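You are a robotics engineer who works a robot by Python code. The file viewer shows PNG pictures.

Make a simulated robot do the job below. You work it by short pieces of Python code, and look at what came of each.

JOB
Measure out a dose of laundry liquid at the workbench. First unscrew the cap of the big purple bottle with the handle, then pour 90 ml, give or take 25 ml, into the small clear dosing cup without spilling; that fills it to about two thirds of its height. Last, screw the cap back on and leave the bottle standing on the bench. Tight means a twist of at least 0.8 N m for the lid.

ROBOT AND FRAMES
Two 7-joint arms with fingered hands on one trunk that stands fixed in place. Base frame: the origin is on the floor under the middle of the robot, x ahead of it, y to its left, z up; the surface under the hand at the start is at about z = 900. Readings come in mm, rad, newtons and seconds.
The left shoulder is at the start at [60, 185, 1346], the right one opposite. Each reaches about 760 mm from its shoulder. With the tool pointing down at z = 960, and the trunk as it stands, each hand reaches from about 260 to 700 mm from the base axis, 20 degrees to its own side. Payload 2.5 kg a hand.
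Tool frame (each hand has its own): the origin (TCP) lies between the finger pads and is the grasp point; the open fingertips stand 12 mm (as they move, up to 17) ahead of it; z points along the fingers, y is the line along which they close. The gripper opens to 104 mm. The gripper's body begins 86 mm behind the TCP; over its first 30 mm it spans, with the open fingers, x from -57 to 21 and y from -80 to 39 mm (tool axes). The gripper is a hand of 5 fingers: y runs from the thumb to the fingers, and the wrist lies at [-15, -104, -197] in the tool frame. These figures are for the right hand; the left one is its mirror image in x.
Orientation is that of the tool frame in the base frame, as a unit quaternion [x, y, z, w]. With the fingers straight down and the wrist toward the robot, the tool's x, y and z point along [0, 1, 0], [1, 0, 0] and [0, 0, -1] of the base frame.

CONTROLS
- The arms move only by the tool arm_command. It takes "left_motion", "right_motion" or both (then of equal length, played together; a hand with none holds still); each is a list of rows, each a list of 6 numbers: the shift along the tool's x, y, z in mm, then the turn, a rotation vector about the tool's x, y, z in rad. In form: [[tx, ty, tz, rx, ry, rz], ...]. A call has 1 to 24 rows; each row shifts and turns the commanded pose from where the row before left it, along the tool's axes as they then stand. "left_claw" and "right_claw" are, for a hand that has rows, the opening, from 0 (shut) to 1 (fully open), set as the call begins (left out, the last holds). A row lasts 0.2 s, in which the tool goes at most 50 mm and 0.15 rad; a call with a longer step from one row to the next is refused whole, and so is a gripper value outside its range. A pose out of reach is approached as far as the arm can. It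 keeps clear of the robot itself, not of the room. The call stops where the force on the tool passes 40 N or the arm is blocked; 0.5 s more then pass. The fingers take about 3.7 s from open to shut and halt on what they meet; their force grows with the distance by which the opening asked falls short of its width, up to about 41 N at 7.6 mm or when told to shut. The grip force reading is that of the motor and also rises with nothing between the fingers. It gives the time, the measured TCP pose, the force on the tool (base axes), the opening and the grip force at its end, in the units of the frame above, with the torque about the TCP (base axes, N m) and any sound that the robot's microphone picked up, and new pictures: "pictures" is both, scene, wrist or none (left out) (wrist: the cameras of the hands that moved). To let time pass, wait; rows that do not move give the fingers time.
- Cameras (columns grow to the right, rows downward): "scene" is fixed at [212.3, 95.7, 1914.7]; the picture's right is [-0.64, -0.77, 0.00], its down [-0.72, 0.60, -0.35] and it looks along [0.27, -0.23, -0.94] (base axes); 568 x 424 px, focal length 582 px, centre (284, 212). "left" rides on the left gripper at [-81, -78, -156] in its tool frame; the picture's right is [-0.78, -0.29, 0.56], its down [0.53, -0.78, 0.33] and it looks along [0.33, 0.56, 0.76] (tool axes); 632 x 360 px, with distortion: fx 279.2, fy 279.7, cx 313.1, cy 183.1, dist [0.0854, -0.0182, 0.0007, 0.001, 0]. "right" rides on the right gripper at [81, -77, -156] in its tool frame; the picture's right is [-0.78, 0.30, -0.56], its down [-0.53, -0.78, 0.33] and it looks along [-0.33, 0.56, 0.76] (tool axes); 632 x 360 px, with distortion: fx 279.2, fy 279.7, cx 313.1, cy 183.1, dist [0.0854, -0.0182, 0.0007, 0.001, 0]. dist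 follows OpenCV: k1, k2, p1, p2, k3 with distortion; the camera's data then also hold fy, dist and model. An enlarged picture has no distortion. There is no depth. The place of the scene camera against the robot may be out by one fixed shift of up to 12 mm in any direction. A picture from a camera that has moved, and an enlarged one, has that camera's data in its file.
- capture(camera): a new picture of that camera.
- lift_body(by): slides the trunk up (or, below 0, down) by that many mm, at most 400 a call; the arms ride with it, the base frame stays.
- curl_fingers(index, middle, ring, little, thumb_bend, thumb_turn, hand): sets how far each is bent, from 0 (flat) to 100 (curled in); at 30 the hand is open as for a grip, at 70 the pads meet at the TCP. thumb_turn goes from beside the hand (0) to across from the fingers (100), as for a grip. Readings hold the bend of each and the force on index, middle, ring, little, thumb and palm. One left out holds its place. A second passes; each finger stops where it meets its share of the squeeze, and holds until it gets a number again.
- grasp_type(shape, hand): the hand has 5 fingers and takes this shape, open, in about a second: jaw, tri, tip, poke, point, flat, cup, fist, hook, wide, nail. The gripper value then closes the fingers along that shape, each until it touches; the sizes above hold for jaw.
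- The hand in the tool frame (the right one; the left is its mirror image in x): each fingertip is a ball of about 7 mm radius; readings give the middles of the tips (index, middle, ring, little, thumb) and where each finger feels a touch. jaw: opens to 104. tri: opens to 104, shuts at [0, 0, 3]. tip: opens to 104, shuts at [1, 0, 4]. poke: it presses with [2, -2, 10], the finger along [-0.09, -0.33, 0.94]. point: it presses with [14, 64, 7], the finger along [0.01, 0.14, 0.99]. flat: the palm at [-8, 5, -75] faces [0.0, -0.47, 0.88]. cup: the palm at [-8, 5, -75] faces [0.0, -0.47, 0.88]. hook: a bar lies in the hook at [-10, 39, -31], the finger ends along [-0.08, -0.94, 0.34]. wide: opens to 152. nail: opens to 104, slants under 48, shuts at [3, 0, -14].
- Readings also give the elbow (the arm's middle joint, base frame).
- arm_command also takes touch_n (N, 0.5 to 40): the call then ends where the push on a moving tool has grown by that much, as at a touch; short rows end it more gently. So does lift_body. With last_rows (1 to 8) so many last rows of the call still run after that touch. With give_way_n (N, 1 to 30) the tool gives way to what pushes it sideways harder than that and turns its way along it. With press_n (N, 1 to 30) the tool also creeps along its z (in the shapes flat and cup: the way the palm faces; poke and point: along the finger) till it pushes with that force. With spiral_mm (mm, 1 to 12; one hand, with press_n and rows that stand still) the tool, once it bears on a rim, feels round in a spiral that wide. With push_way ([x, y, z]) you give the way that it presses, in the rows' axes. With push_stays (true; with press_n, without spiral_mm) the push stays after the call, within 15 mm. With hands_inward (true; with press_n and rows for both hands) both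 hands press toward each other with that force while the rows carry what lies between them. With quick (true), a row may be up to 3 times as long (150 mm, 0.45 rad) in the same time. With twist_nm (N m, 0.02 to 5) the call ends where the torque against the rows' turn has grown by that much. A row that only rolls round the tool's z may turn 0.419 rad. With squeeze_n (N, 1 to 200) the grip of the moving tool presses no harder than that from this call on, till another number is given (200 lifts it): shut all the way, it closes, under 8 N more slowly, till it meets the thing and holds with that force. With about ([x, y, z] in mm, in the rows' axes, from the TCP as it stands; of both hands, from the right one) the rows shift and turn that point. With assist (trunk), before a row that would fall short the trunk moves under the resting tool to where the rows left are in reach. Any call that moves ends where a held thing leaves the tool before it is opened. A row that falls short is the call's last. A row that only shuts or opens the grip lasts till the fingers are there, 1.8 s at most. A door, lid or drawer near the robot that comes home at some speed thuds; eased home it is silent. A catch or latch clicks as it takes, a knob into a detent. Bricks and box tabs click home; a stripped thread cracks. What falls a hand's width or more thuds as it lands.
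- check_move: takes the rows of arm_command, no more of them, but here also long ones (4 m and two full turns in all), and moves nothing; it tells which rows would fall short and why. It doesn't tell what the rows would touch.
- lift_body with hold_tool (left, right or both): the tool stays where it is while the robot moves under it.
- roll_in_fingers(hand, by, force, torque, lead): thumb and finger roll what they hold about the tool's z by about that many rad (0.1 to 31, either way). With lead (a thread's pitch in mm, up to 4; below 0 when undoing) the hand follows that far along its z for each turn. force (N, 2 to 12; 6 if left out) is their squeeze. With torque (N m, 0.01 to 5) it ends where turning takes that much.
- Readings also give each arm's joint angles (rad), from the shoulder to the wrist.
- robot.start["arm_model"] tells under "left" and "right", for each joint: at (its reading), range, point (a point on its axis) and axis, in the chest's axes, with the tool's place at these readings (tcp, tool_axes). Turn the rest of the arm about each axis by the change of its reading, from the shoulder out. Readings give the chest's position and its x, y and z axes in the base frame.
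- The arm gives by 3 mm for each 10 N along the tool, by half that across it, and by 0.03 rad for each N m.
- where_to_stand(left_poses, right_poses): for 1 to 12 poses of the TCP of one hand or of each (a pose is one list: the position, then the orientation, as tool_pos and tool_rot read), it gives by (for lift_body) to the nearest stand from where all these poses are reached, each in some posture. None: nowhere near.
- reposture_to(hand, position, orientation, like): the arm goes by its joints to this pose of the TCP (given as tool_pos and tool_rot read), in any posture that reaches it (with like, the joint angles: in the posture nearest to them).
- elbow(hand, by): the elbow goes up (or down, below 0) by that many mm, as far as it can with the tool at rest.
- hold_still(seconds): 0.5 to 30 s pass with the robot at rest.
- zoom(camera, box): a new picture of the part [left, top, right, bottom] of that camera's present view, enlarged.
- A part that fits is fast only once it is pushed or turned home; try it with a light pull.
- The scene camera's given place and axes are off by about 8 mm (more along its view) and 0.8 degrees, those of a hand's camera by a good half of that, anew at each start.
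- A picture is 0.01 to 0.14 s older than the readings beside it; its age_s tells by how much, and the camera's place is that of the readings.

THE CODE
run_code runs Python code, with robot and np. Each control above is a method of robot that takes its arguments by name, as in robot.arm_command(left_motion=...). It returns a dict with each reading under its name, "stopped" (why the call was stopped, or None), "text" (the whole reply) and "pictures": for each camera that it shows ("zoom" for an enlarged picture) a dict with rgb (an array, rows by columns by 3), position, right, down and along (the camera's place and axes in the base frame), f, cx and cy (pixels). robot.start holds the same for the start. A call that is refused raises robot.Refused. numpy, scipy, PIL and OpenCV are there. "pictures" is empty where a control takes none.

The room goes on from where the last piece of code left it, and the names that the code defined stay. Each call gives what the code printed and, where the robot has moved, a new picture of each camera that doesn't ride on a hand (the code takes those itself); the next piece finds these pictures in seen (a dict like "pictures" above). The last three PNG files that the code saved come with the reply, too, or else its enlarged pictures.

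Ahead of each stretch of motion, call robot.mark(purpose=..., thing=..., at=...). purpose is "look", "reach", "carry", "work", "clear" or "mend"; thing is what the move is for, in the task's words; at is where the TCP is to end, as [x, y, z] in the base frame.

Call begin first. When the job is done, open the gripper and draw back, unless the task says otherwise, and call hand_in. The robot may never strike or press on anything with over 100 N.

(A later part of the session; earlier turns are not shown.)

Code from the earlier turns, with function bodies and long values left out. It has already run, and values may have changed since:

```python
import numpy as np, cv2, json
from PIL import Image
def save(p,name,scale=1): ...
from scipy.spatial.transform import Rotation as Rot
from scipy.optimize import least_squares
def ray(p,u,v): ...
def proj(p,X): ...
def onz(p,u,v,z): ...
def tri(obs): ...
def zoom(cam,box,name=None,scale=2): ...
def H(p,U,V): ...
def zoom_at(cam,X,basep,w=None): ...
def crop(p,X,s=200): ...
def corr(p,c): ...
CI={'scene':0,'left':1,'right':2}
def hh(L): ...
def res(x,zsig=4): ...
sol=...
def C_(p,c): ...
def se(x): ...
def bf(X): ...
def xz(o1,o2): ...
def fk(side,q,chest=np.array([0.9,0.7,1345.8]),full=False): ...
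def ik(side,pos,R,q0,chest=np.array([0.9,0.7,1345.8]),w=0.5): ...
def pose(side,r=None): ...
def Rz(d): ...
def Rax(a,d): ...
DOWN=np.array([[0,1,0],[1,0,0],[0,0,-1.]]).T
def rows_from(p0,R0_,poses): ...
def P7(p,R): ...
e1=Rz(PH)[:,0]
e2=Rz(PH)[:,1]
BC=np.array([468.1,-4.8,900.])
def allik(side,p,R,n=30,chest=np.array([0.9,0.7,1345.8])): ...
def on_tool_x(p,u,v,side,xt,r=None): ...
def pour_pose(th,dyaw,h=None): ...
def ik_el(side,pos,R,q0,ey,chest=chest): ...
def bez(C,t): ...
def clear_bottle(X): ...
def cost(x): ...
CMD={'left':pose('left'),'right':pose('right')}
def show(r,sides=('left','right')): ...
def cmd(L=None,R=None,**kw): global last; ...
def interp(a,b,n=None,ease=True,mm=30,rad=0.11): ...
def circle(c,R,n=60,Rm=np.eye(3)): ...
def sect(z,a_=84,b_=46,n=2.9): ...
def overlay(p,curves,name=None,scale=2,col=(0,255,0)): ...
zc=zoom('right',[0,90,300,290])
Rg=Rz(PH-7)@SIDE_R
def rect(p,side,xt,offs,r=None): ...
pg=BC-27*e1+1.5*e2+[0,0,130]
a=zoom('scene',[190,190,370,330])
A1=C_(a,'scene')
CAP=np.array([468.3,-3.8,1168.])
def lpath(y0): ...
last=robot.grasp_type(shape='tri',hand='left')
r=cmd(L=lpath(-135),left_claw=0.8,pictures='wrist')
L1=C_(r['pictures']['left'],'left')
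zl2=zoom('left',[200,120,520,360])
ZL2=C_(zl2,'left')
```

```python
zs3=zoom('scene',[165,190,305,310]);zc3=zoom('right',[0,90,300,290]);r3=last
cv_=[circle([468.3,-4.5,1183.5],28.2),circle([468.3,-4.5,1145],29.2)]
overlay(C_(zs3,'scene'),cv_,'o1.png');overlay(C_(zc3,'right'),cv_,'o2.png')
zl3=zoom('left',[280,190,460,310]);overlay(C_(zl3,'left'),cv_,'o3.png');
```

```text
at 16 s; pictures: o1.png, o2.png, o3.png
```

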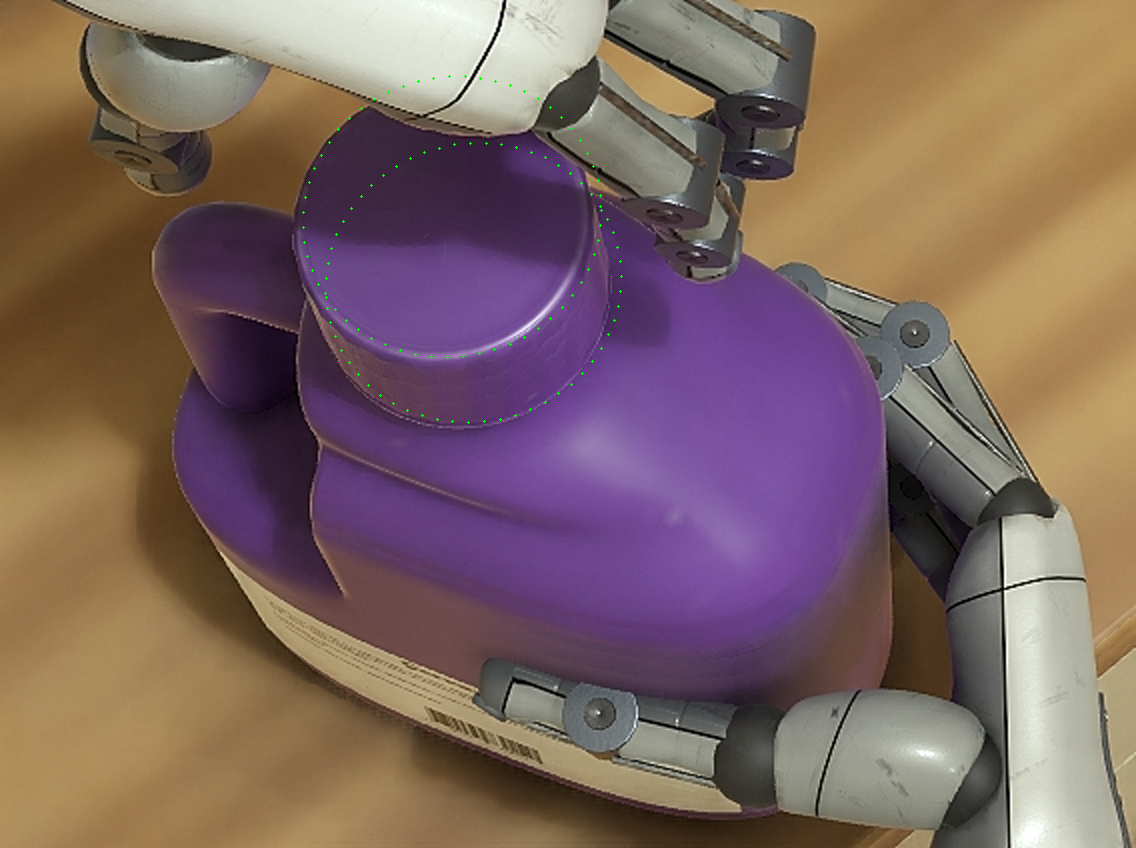

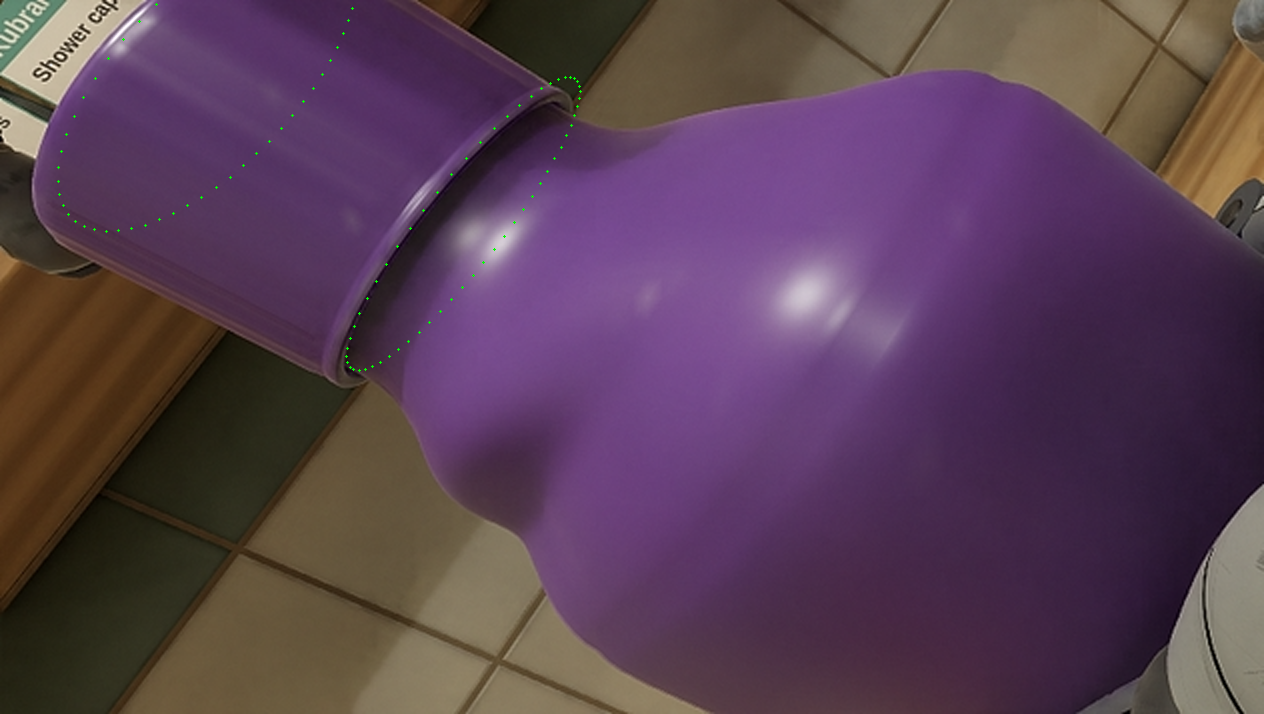

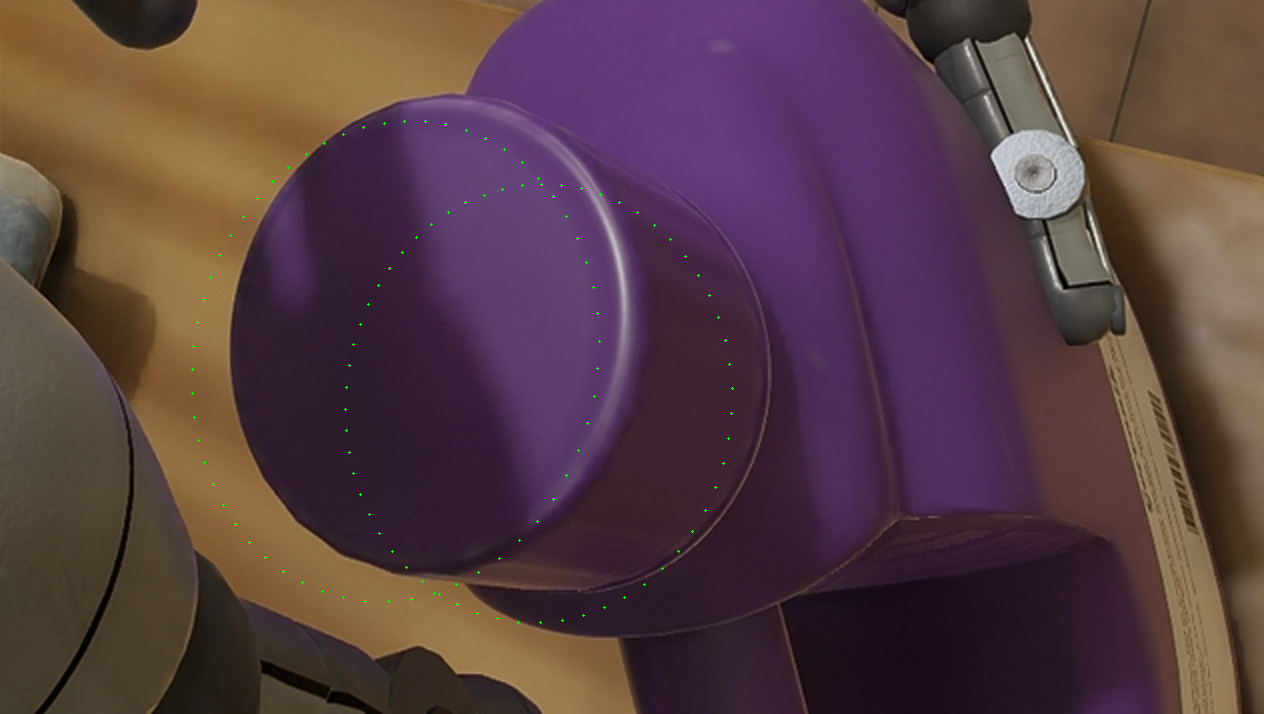

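```python
TT=np.linspace(0,2*np.pi,181); UC=np.stack([np.cos(TT),np.sin(TT),0*TT],1)
def circ_res(q,U,c,R,Rm=np.eye(3)):
    X=np.array(c)+R*UC@Rm.T; uv=proj(q,X); U=np.array(U,float)
    i=np.argmin(np.linalg.norm(((uv[:-1]+uv[1:])/2)[None]-U[:,None],axis=2),1)
    t=uv[i+1]-uv[i]; t/=np.linalg.norm(t,axis=1)[:,None]; d=U-uv[i]
    return (t[:,0]*d[:,1]-t[:,1]*d[:,0])*((np.array(c)-q['position'])@q['along'])/q['f']
ex1={'ctop':[('right',zc,hh([(124,285),(140,240),(200,153),(270,93),(345,66),(132,312)]))],'cbot':[('right',zc,hh([(368,433),(375,385),(420,320),(480,245),(535,197),(563,192)]))]}
ex2={'ctop':[('scene',zs3,hh([(293,235),(302,180),(335,130),(365,108)])),('left',zl3,hh([(230,350),(250,255),(310,158),(390,104),(450,94),(255,455),(300,525),(400,574)])),('right',zc3,hh([(32,185),(48,232),(55,108),(105,42)]))],
 'cbot':[('scene',zs3,hh([(350,390),(410,421),(470,427),(550,398),(602,332)])),('left',zl3,hh([(700,210),(750,285),(771,375),(750,480),(690,552),(610,589)])),('right',zc3,hh([(345,386),(342,340),(385,258),(450,175),(520,112),(570,96)]))]}
P_,R_=pose('right',r3); P2,R2=pose('left',r3)
known2=[('left',zl3,1088/2,310/2,P_+R_@[0.1,-51.8,3.1]),('left',zl2,416/2,205/2,P2+R2@[9.3,48.7,4.2]),('left',zl2,473/2,169/2,P2+R2@[-9.1,48.8,4.1])]
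def res2(x):
    r=list(res(x[:-2],1.5)); C=x[:18].reshape(3,6); cap=x[24:30]
    for ex,cxy in ((ex1,cap[:2]),(ex2,x[-2:])):
        for n,L in ex.items():
            z,R=cap[2:4] if n=='ctop' else cap[4:6]
            for c,p,U in L: r+=list(circ_res(corr(p,C[CI[c]]),U,[*cxy,z],R)/(0.6 if c=='scene' else 1.0))
    for c,p,u,v,X in known2:
        o,d=ray(corr(p,C[CI[c]]),u,v); r+=list(np.cross(X-o,d)/1.2)
    return np.array(r)
sol2=least_squares(res2,np.r_[sol.x,468,-2],x_scale='jac');x=sol2.x
np.set_printoptions(precision=3)
print(2*sol2.cost,len(sol2.fun));print(x[:18].reshape(3,6));print('zt',x[18],'cup',x[19:24],'cap',x[24:30],x[-2:]);print(sol2.fun[164:])
CC=x[:18].reshape(3,6).copy();np.set_printoptions(precision=2)
```

```text
84.98192176534512 218
[[ 3.891  0.694 -2.643 -0.006 -0.004  0.002]
 [-0.963 -2.025  2.526 -0.002  0.003  0.005]
 [ 4.762  2.571 -0.309 -0.001 -0.005 -0.004]]
zt 900.2222835983105 cup [632.836 -93.912 967.793  32.046  26.829] cap [ 466.259   -3.03  1185.208   27.936 1145.896   29.173] [466.536  -0.443]
[-0.626 -0.096 -0.336 -0.293 -0.026 -0.691  0.369 -0.856 -0.32  -0.522 -0.003  0.277 -0.247 -0.127 -0.099 -0.439 -0.472 -0.749 -0.444  0.095  0.207 -0.862
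 -0.322  0.156  0.266  0.045 -0.136  0.096  1.216 -0.519 -0.794 -0.393  0.103 -0.14  -0.421  0.002  0.336 -0.238 -0.733  0.126  0.768  0.249  0.208  0.539
 -0.718  2.389  0.299 -0.327 -1.334  1.091 -0.858 -0.53   0.707 -0.502]
at 16 s; pictures: none, as the robot has not moved
```

```python
CUP=np.array([632.8,-93.9,967.8]); CAP=np.array([466.5,-0.4,1170.]); BC=np.array([466.5,-0.4,900.])
robot.mark(purpose='reach',thing='cap of the bottle',at=[float(v) for v in CAP])
r=cmd(L=interp(CMD['left'],(CAP,Rz(-135)@DOWN),n=4),left_claw=0.68);show(r,['left'])
r=cmd(L=[CMD['left']],left_claw=0.0,pictures='wrist');show(r)
save(r['pictures']['left'],'l1.png',2)
zc4=zoom('right',[0,40,300,240],'o2.png')
```

```text
t 17.4 stopped: None {"left joints allow a turn about the tool's z of": [0.175, -4.363]}
  left {'tool_pos': [468.4, 0.5, 1170.1], 'tool_rot': [0.925, -0.381, 0.0, -0.001], 'force': [-0.1, -0.2, 0.3], 'moment': [0.0, 0.0, -0.01], 'finger_gap': 72.6, 'grasp_force': 0.1, 'shape': 'tri', 'bend': [43.0, 43.0, 95.0, 96.0, 42.0, 99.0], 'finger forces': [0.0, 0.0, 0.0, 0.0, 0.0, 0.1], 'fingertips': [[-9.2, 42.6, 4.3], [8.5, 42.9, 3.6], [25.3, -6.7, -54.7], [36.6, -7.8, -61.4], [-0.3, -43.2, 3.2]], 'joint angles': [1.457, 0.098, -1.141, 0.761, 1.843, -1.84, -1.593], 'elbow': [330.9, 190.9, 1323.8]}
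t 19.5 stopped: None {"left joints allow a turn about the tool's z of": [0.175, -4.363]}
  left {'tool_pos': [468.6, 0.1, 1169.9], 'tool_rot': [0.925, -0.381, 0.0, -0.002], 'force': [0.7, -0.5, 0.0], 'mean force': [-0.19, -0.2, -0.1], 'moment': [0.06, -0.05, 0.11], 'finger_gap': 41.2, 'grasp_force': 40.8, 'shape': 'tri', 'bend': [51.0, 51.0, 98.0, 100.0, 55.0, 100.0], 'finger forces': [19.7, 20.6, 0.1, 0.0, 39.1, 0.0], 'fingertips': [[-8.8, 32.6, 3.6], [8.8, 31.9, 4.0], [24.7, -7.0, -59.9], [35.0, -7.1, -65.5], [-0.4, -32.3, 3.0]], 'touch': [[-8.1, 28.3, 4.3], [6.4, 27.9, 3.8], None, None, [0.3, -28.6, 3.5]], 'joint angles': [1.457, 0.096, -1.141, 0.761, 1.843, -1.838, -1.593], 'elbow': [330.9, 190.9, 1323.8]}
  right {'tool_pos': [444.5, -15.5, 1031.5], 'tool_rot': [0.691, 0.142, 0.694, -0.145], 'force': [-0.7, -1.1, -0.7], 'mean force': [-0.21, -0.67, 0.15], 'moment': [0.09, -0.01, -0.09], 'finger_gap': 89.2, 'grasp_force': 41.2, 'shape': 'wide', 'bend': [37.0, 40.0, 40.0, 35.0, 35.0, 98.0], 'finger forces': [27.8, 13.8, 3.8, 4.0, 47.3, 0.0], 'fingertips': [[6.2, 49.1, 5.2], [-10.9, 46.6, 3.9], [-27.0, 46.8, 0.4], [-43.2, 51.2, -15.7], [0.1, -51.8, 3.1]], 'touch': [[8.3, 40.9, -19.5], [-10.5, 41.6, 4.6], [-26.8, 41.5, 1.0], [-44.8, 36.1, -36.2], [-0.3, -46.5, 2.0]], 'joint angles': [0.44, 0.271, -1.55, 1.513, -1.086, -1.642, -2.848], 'elbow': [170.7, -235.4, 1104.6]}
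at 19 s; pictures: scene, l1.png, o2.png
```

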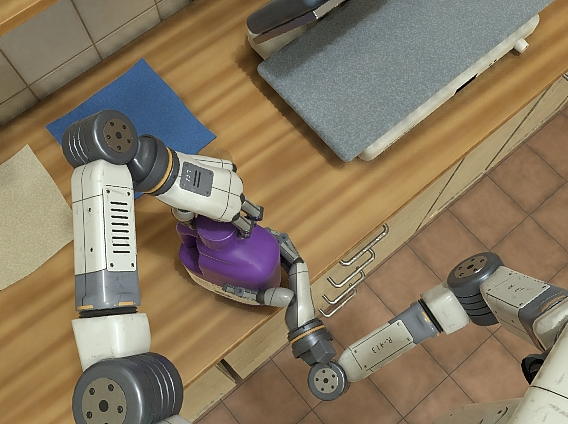

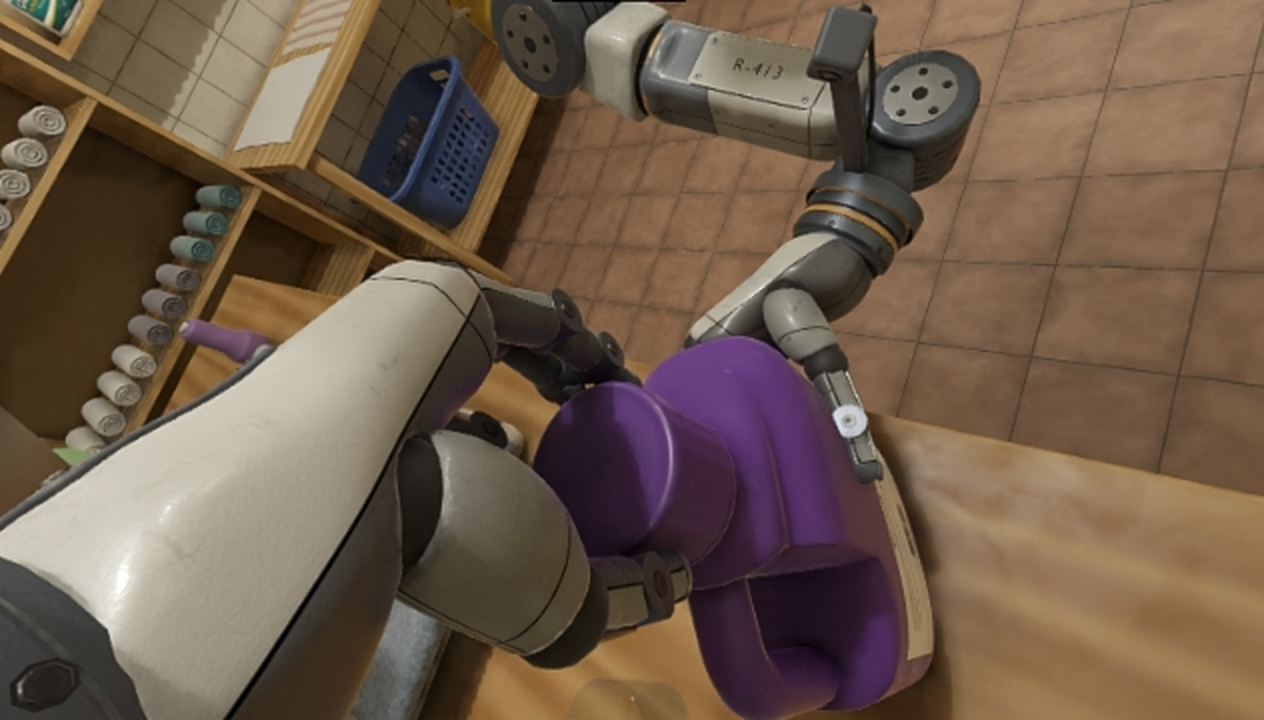

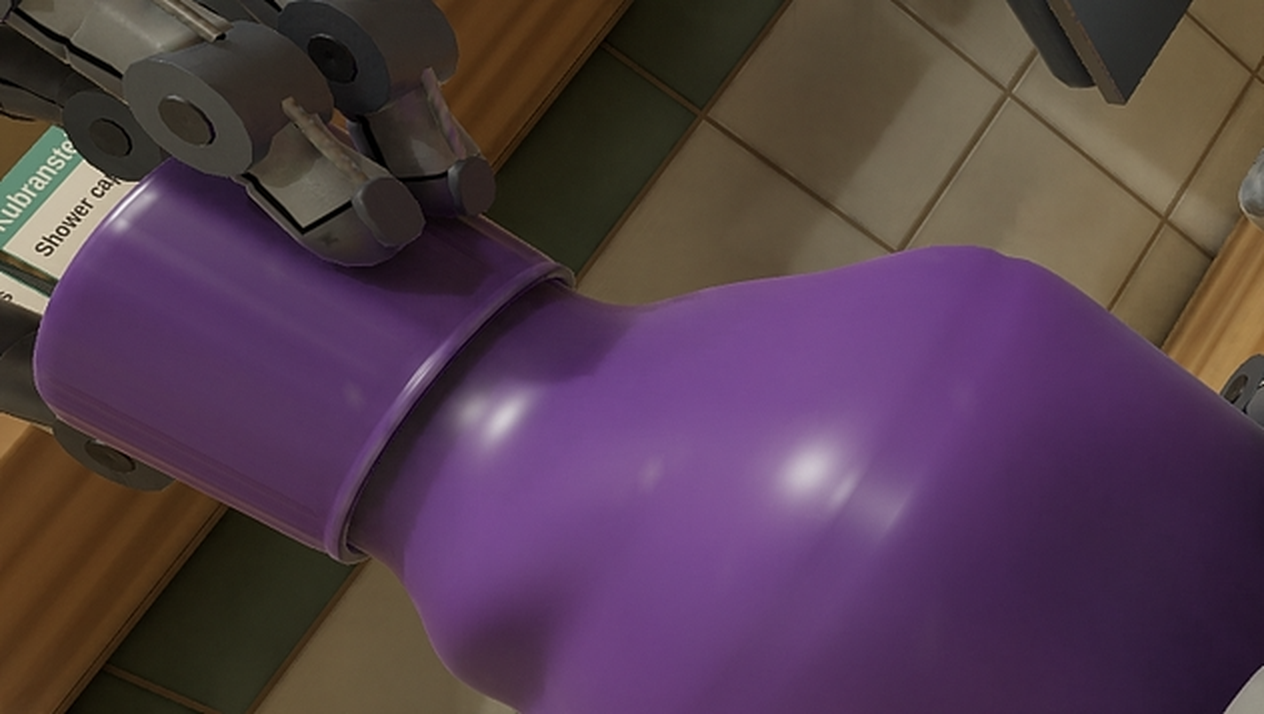

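```python
yawL=-135.; zL=1170.
def turn(dyaw,dz,n,xy=None,**kw):
    global yawL
    p0=CMD['left'][0].copy(); p1=p0+[0,0,dz]
    if xy is not None: p1[:2]=xy
    R0_=CMD['left'][1]
    r=cmd(L=[(p0+(p1-p0)*k/n,Rz(dyaw*k/n)@R0_) for k in range(1,n+1)],**kw)
    yawL=np.degrees(Rot.from_matrix(pose('left')[1]@DOWN.T).as_rotvec()[2]); return r
def brief(r):
    print('t',r['clock'],'stop',r['stopped'],{k:v for k,v in r.items() if 'sound' in k or 'heard' in k})
    for s_ in('left','right'):
        print('  ',s_,r[s_+'_tool_pos'],'rot',np.degrees(Rot.from_matrix(pose(s_,r)[1]@(DOWN if s_=='left' else Rg).T).as_rotvec()),'F',r.get(s_+'_mean force',r[s_+'_force']),'M',r[s_+'_moment'],'ff',r[s_+'_finger forces'])
robot.mark(purpose='work',thing='cap of the bottle',at=[float(v) for v in CAP])
r=turn(35,0.3,6);brief(r);print(r['left_fingertips'],r['right_fingertips'])
zs4=zoom('scene',[165,190,305,310],'o1.png');zc4=zoom('right',[0,40,300,240],'o2.png')
```

```text
t 21.2 stop None {}
   left [463.9, 0.1, 1170.2] rot [  -0.56    0.37 -102.74] F [-6.1, 3.6, 0.6] M [-0.21, 0.24, -1.46] ff [22.3, 23.5, 0.0, 0.0, 49.0, 0.0]
   right [445.5, -17.2, 1030.0] rot [ 0.35 -0.09  1.92] F [4.5, -6.5, 0.5] M [0.19, 0.07, 1.18] ff [28.6, 13.7, 3.2, 4.9, 44.8, 0.0]
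[[-12.9, 26.0, 4.3], [4.1, 32.3, 3.9], [25.2, -4.1, -66.1], [36.8, -5.2, -71.0], [19.9, -30.8, 0.2]] [[6.2, 49.1, 5.2], [-10.9, 46.6, 3.9], [-27.7, 45.8, 1.7], [-43.2, 51.2, -15.7], [0.6, -51.6, 3.0]]
at 21 s; pictures: scene, o1.png, o2.png
```

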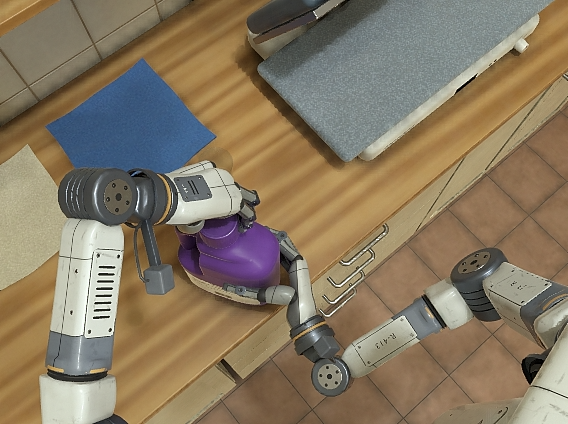

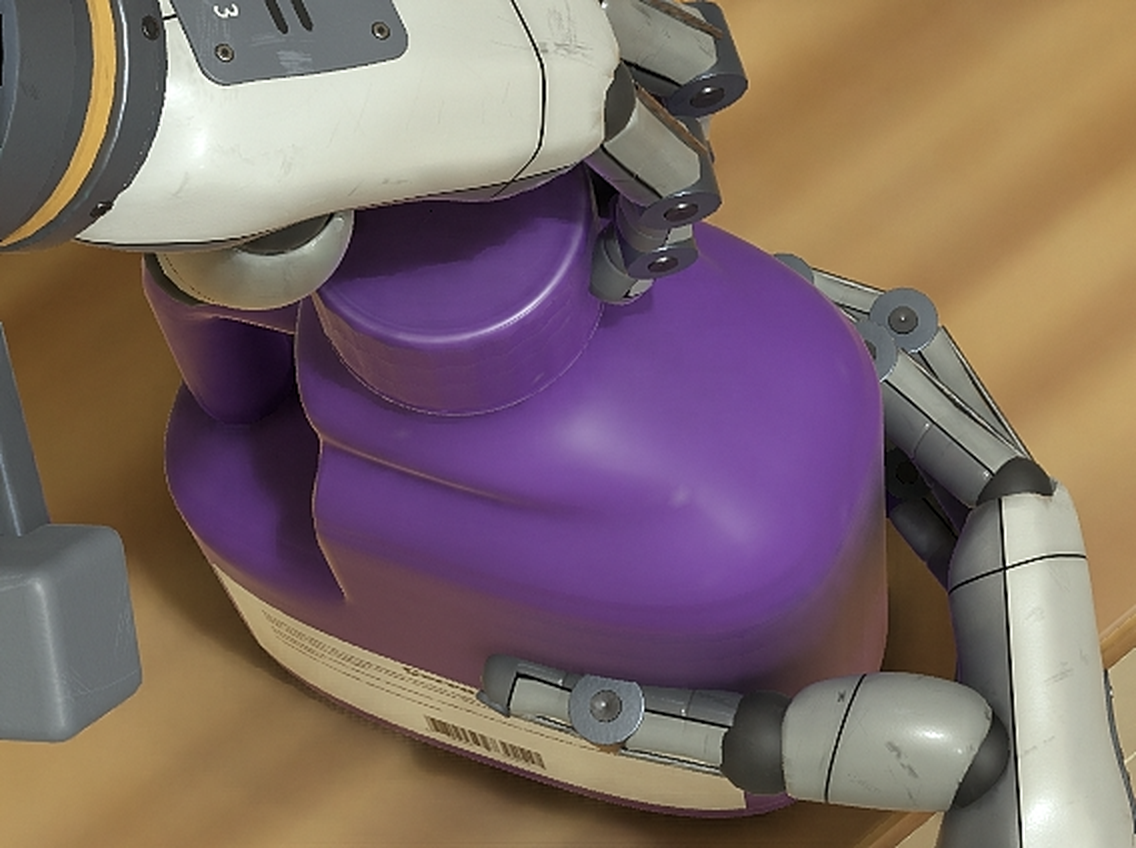

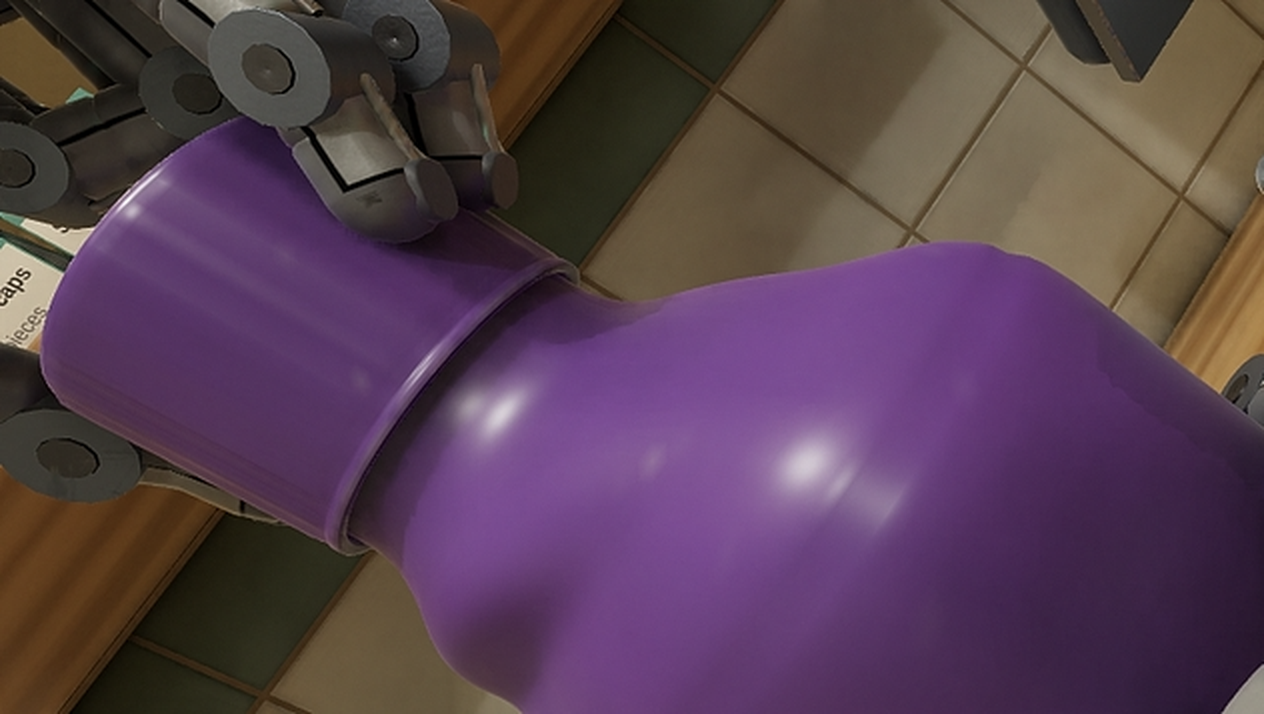

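```python
zl4=zoom('left',[240,160,400,310],'o1.png')
r=turn(12,0.1,2);brief(r);print(r['left_fingertips'],r['left_bend'],r['left_touch'])
zl5=zoom('left',[240,160,400,310],'o2.png');zc5=zoom('right',[0,40,300,240],'o3.png')
```

```text
t 22.2 stop None {}
   left [470.1, 0.3, 1171.4] rot [  0.36   0.   -88.51] F [5.7, 1.2, 1.7] M [0.1, -0.03, -0.08] ff [22.0, 17.6, 0.0, 0.0, 39.6, 0.1]
   right [443.2, -15.9, 1031.0] rot [ 0.15 -0.3   1.02] F [-5.1, 0.6, 0.4] M [0.01, -0.21, 0.12] ff [25.7, 13.8, 3.4, 5.4, 48.9, 0.0]
[[-6.6, 31.1, 4.0], [12.1, 26.1, 3.3], [25.2, -4.1, -66.1], [36.8, -5.2, -71.0], [-14.6, -32.3, 1.8]] [51.0, 56.0, 100.0, 100.0, 55.0, 93.0] [[-6.5, 27.3, 3.8], [9.7, 22.7, 3.8], None, None, [-12.9, -27.9, 2.9]]
at 22 s; pictures: scene, o1.png, o2.png, o3.png
```

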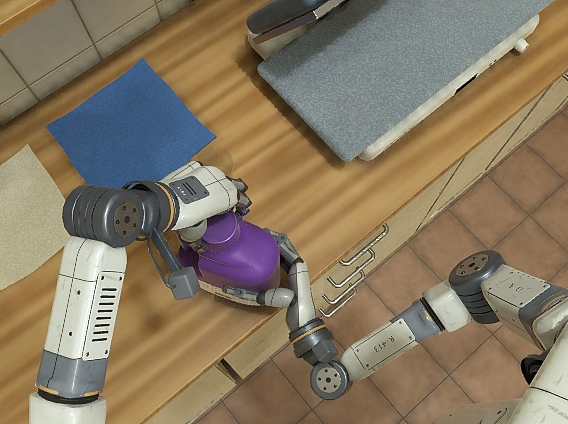

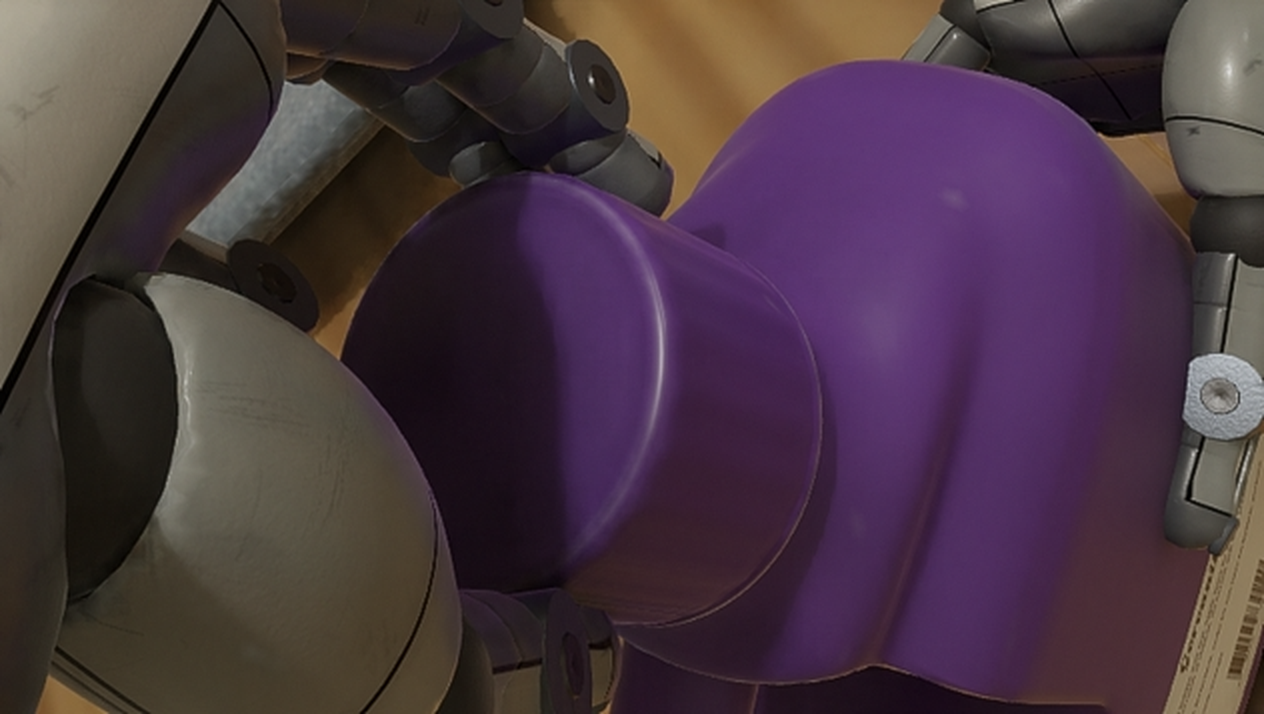

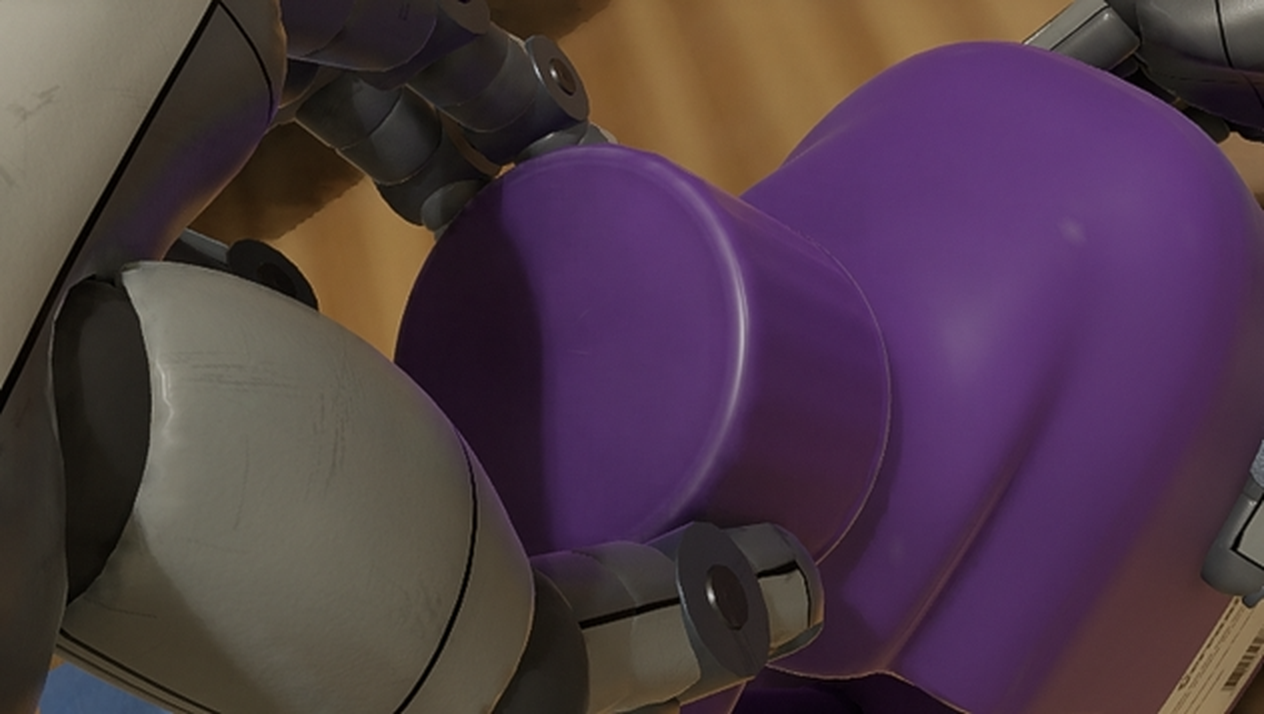

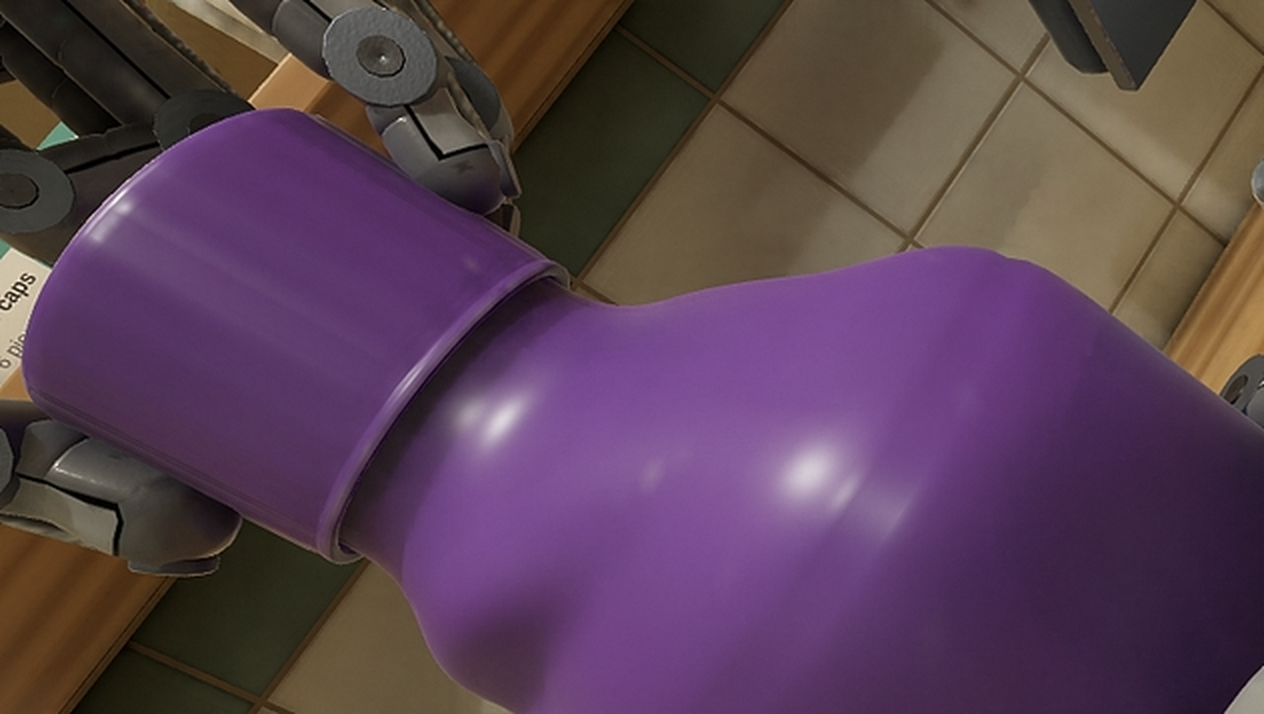

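```python
r=turn(40,0.5,5,squeeze_n=14);brief(r);print(r['left_fingertips'],r['left_bend'],r['left_touch'])
if np.linalg.norm(r['left_force'])<8 and not r['stopped']:
    r=turn(120,1.6,15);brief(r);print(r['left_fingertips'],r['left_joint angles'])
zl5=zoom('left',[240,160,400,310],'o2.png');zc6=zoom('right',[0,40,300,240],'o3.png')
```

```text
t 23.7 stop None {}
   left [467.4, 1.1, 1171.8] rot [ -0.08  -0.25 -47.8 ] F [0.4, -1.1, 0.0] M [0.03, 0.01, -0.07] ff [8.2, 7.7, 0.1, 0.1, 14.6, 0.0]
   right [444.4, -16.0, 1031.8] rot [ 0.19 -0.13  0.11] F [-2.0, 0.3, -0.5] M [0.1, -0.01, 0.07] ff [25.2, 13.5, 3.2, 7.8, 48.4, 0.1]
[[-9.3, 32.5, 4.3], [9.3, 31.3, 2.9], [25.2, -4.1, -66.1], [36.8, -5.2, -71.0], [0.5, -33.8, 3.4]] [51.0, 52.0, 100.0, 100.0, 54.0, 100.0] [[-7.4, 27.3, 3.9], [8.1, 26.9, 2.5], None, None, [-1.0, -29.0, 2.7]]
t 27.1 stop None {}
   left [467.6, 1.2, 1173.1] rot [-0.17 -0.17 72.39] F [2.2, 0.9, 0.9] M [-0.1, 0.05, -0.04] ff [8.3, 7.7, 0.1, 0.0, 13.7, 0.0]
   right [444.5, -16.0, 1031.9] rot [ 0.19 -0.13  0.11] F [-1.0, -0.8, 0.1] M [0.05, 0.0, 0.1] ff [25.7, 14.1, 3.5, 5.7, 47.0, 0.0]
[[-8.4, 33.1, 4.5], [9.3, 31.3, 2.9], [25.2, -4.1, -66.1], [36.8, -5.2, -71.0], [0.5, -33.8, 3.4]] [1.721, -0.063, -1.691, 1.225, 1.363, -2.021, 2.456]
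at 27 s; pictures: scene, o2.png, o3.png
```

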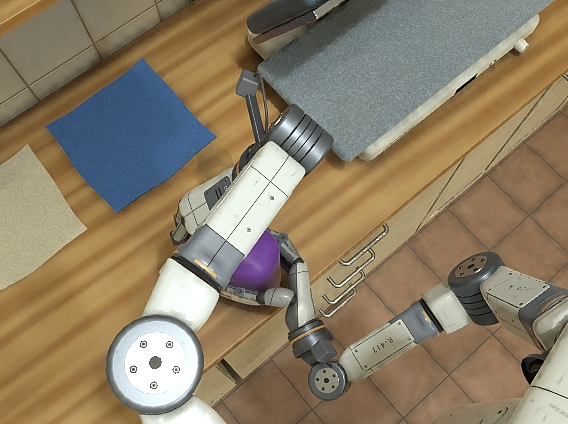

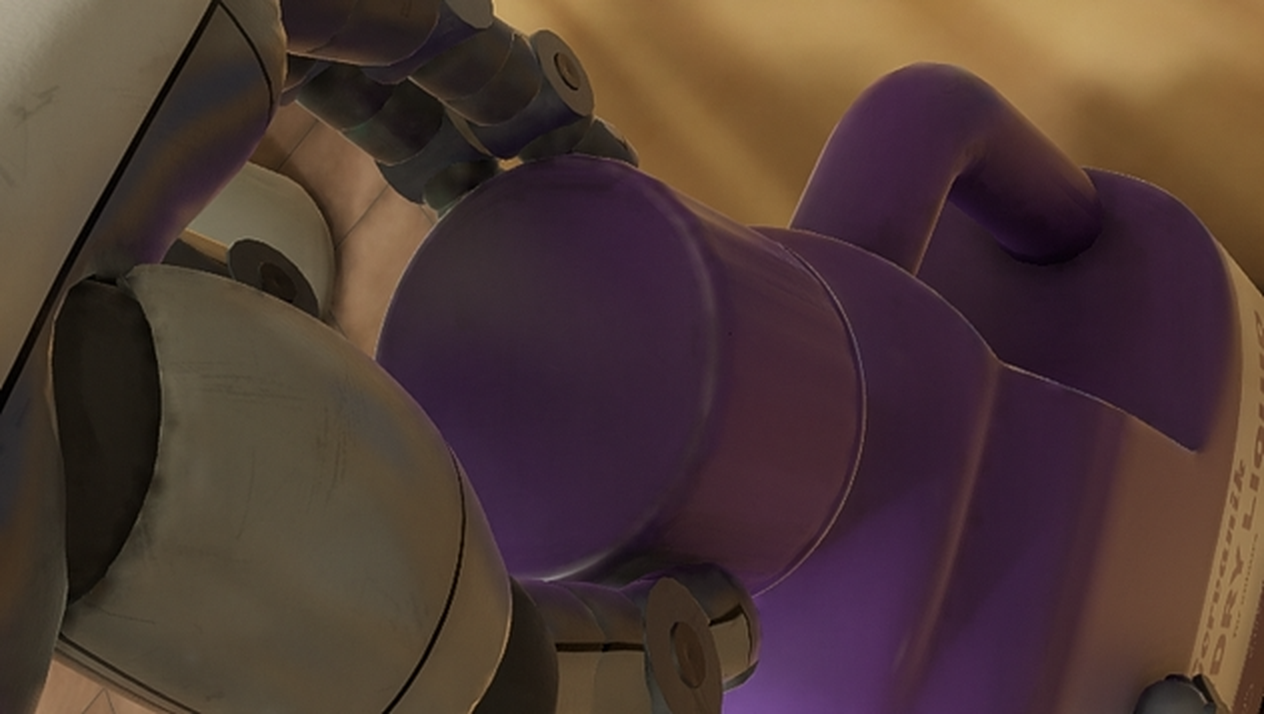

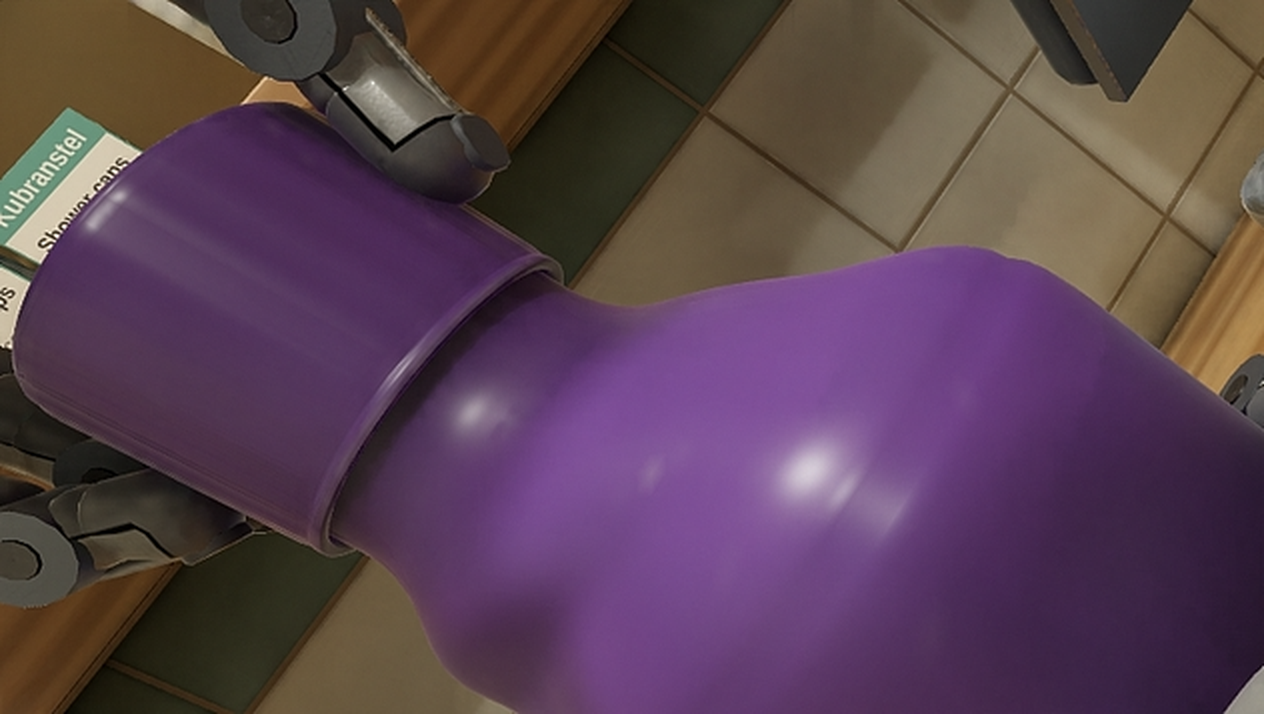

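```python
r=cmd(L=[CMD['left']],left_claw=0.70);print(r['clock'],r['left_fingertips'],r['left_finger forces'])
assert max(r['left_finger forces'])<0.6
r=turn(-197,0,11);brief(r);print(r['left_fingertips'],r['left_joint angles'])
r=cmd(L=[CMD['left']],left_claw=0.0,squeeze_n=14);brief(r);print(r['left_fingertips'],r.get('left_touch'),CMD['left'][0])
```

```text
28.4 [[-8.4, 43.3, 4.5], [7.2, 44.4, 3.8], [24.9, -6.3, -56.8], [36.9, -8.4, -63.8], [0.3, -45.5, 2.7]] [0.0, 0.1, 0.0, 0.1, 0.1, 0.0]
t 31.3 stop None {}
   left [467.3, -0.5, 1172.4] rot [  -0.     -0.2  -125.02] F [-0.7, 0.1, 0.0] M [0.0, 0.01, 0.01] ff [0.0, 0.0, 0.1, 0.1, 0.0, 0.0]
   right [444.5, -15.9, 1032.0] rot [ 0.19 -0.13  0.11] F [-1.0, 1.2, 0.0] M [0.07, -0.02, 0.01] ff [25.3, 14.3, 3.2, 3.4, 46.2, 0.0]
[[-7.9, 42.9, 4.0], [7.2, 44.4, 3.8], [24.7, -6.4, -55.8], [36.0, -7.9, -61.4], [0.3, -45.5, 2.7]] [1.548, 0.229, -1.412, 0.93, 2.105, -1.607, -1.44]
t 33.2 stop None {}
   left [465.9, -1.6, 1170.3] rot [  -0.     -0.2  -125.02] F [-0.48, -0.73, 0.07] M [-0.03, 0.02, 0.03] ff [7.4, 8.0, 0.1, 0.0, 13.0, 0.1]
   right [444.6, -15.9, 1032.0] rot [ 0.27 -0.11  0.19] F [-1.1, 0.68, 0.16] M [0.13, 0.05, 0.06] ff [25.2, 14.4, 3.3, 2.6, 45.8, 0.0]
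[[-9.0, 30.4, 4.3], [8.1, 29.8, 4.0], [25.0, -6.0, -59.4], [35.8, -7.0, -66.1], [0.7, -35.1, 3.0]] [[-7.6, 26.0, 4.0], [6.6, 25.5, 4.3], None, None, [0.3, -30.1, 2.3]] [ 466.5   -0.4 1172.5]
at 33 s; pictures: scene
```

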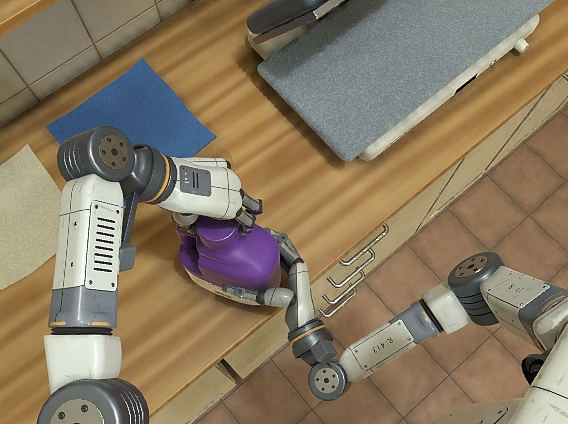

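```python
r=turn(190,4.0,24,xy=[467.0,0.0]);brief(r);print(r['left_fingertips'],r['left_joint angles']);print([k for k in r if not k.startswith(('left_','right_'))])
zc7=zoom('right',[0,40,300,240],'o3.png')
```

```text
t 38.4 stop None {}
   left [466.8, -1.3, 1177.1] rot [ 0.17  0.   65.18] F [1.3, -0.5, 0.4] M [0.04, 0.01, -0.02] ff [7.0, 7.1, 0.0, 0.0, 13.3, 0.0]
   right [444.5, -16.2, 1031.8] rot [ 0.29 -0.19  0.17] F [-2.7, -1.2, 0.0] M [0.07, -0.03, 0.03] ff [24.9, 15.1, 3.3, 1.6, 43.4, 0.0]
[[-9.0, 30.4, 4.3], [8.9, 30.2, 3.9], [25.3, -3.9, -65.7], [36.4, -6.0, -69.9], [0.8, -35.1, 2.1]] [1.808, -0.038, -1.778, 1.309, 1.433, -1.922, 2.395]
['stopped', 'text', 'clock', "left joints allow a turn about the tool's z of", 'trunk travel left (down, up)', 'chest position', 'chest axes', 'pictures']
at 38 s; pictures: scene, o3.png
```

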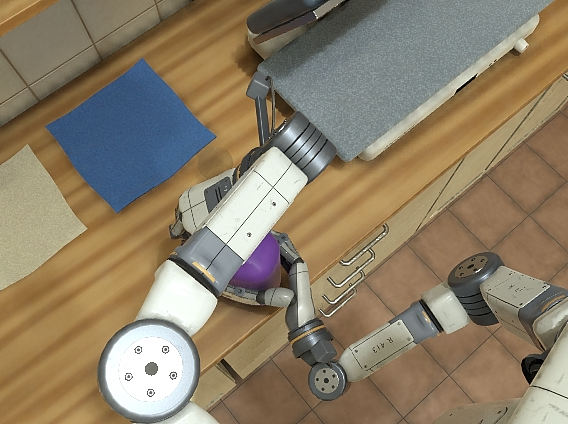

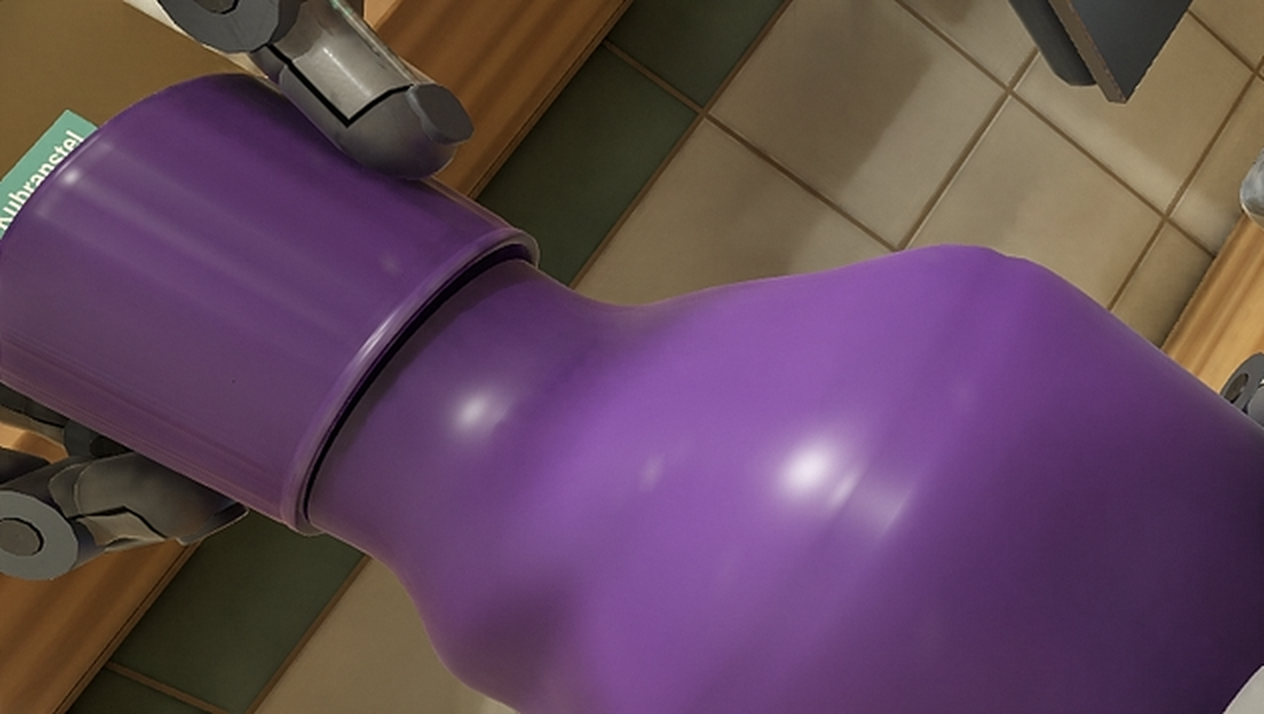

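```python
robot.mark(purpose='carry',thing='cap of the bottle',at=[467.,0.,1222.])
r=turn(0,45,8,touch_n=4);brief(r);print(r['left_fingertips']);r8=r
zc8=zoom('right',[0,40,300,240],'o3.png');zl8=zoom('left',[240,160,480,340],'o2.png')
```

```text
t 40.6 stop None {}
   left [466.5, 1.2, 1220.9] rot [ 0.09  0.09 65.18] F [0.5, -0.6, -0.4] M [0.0, 0.03, -0.02] ff [7.6, 7.2, 0.0, 0.1, 14.5, 0.1]
   right [444.5, -16.3, 1031.7] rot [ 0.11 -0.14  0.19] F [-0.3, -0.8, 0.5] M [0.02, -0.02, 0.03] ff [24.4, 14.8, 3.1, 3.9, 44.1, 0.0]
[[-7.9, 29.4, 4.2], [8.9, 30.2, 3.9], [25.3, -3.9, -65.7], [36.4, -6.0, -69.9], [-0.9, -35.7, 2.5]]
at 41 s; pictures: scene, o3.png, o2.png
```

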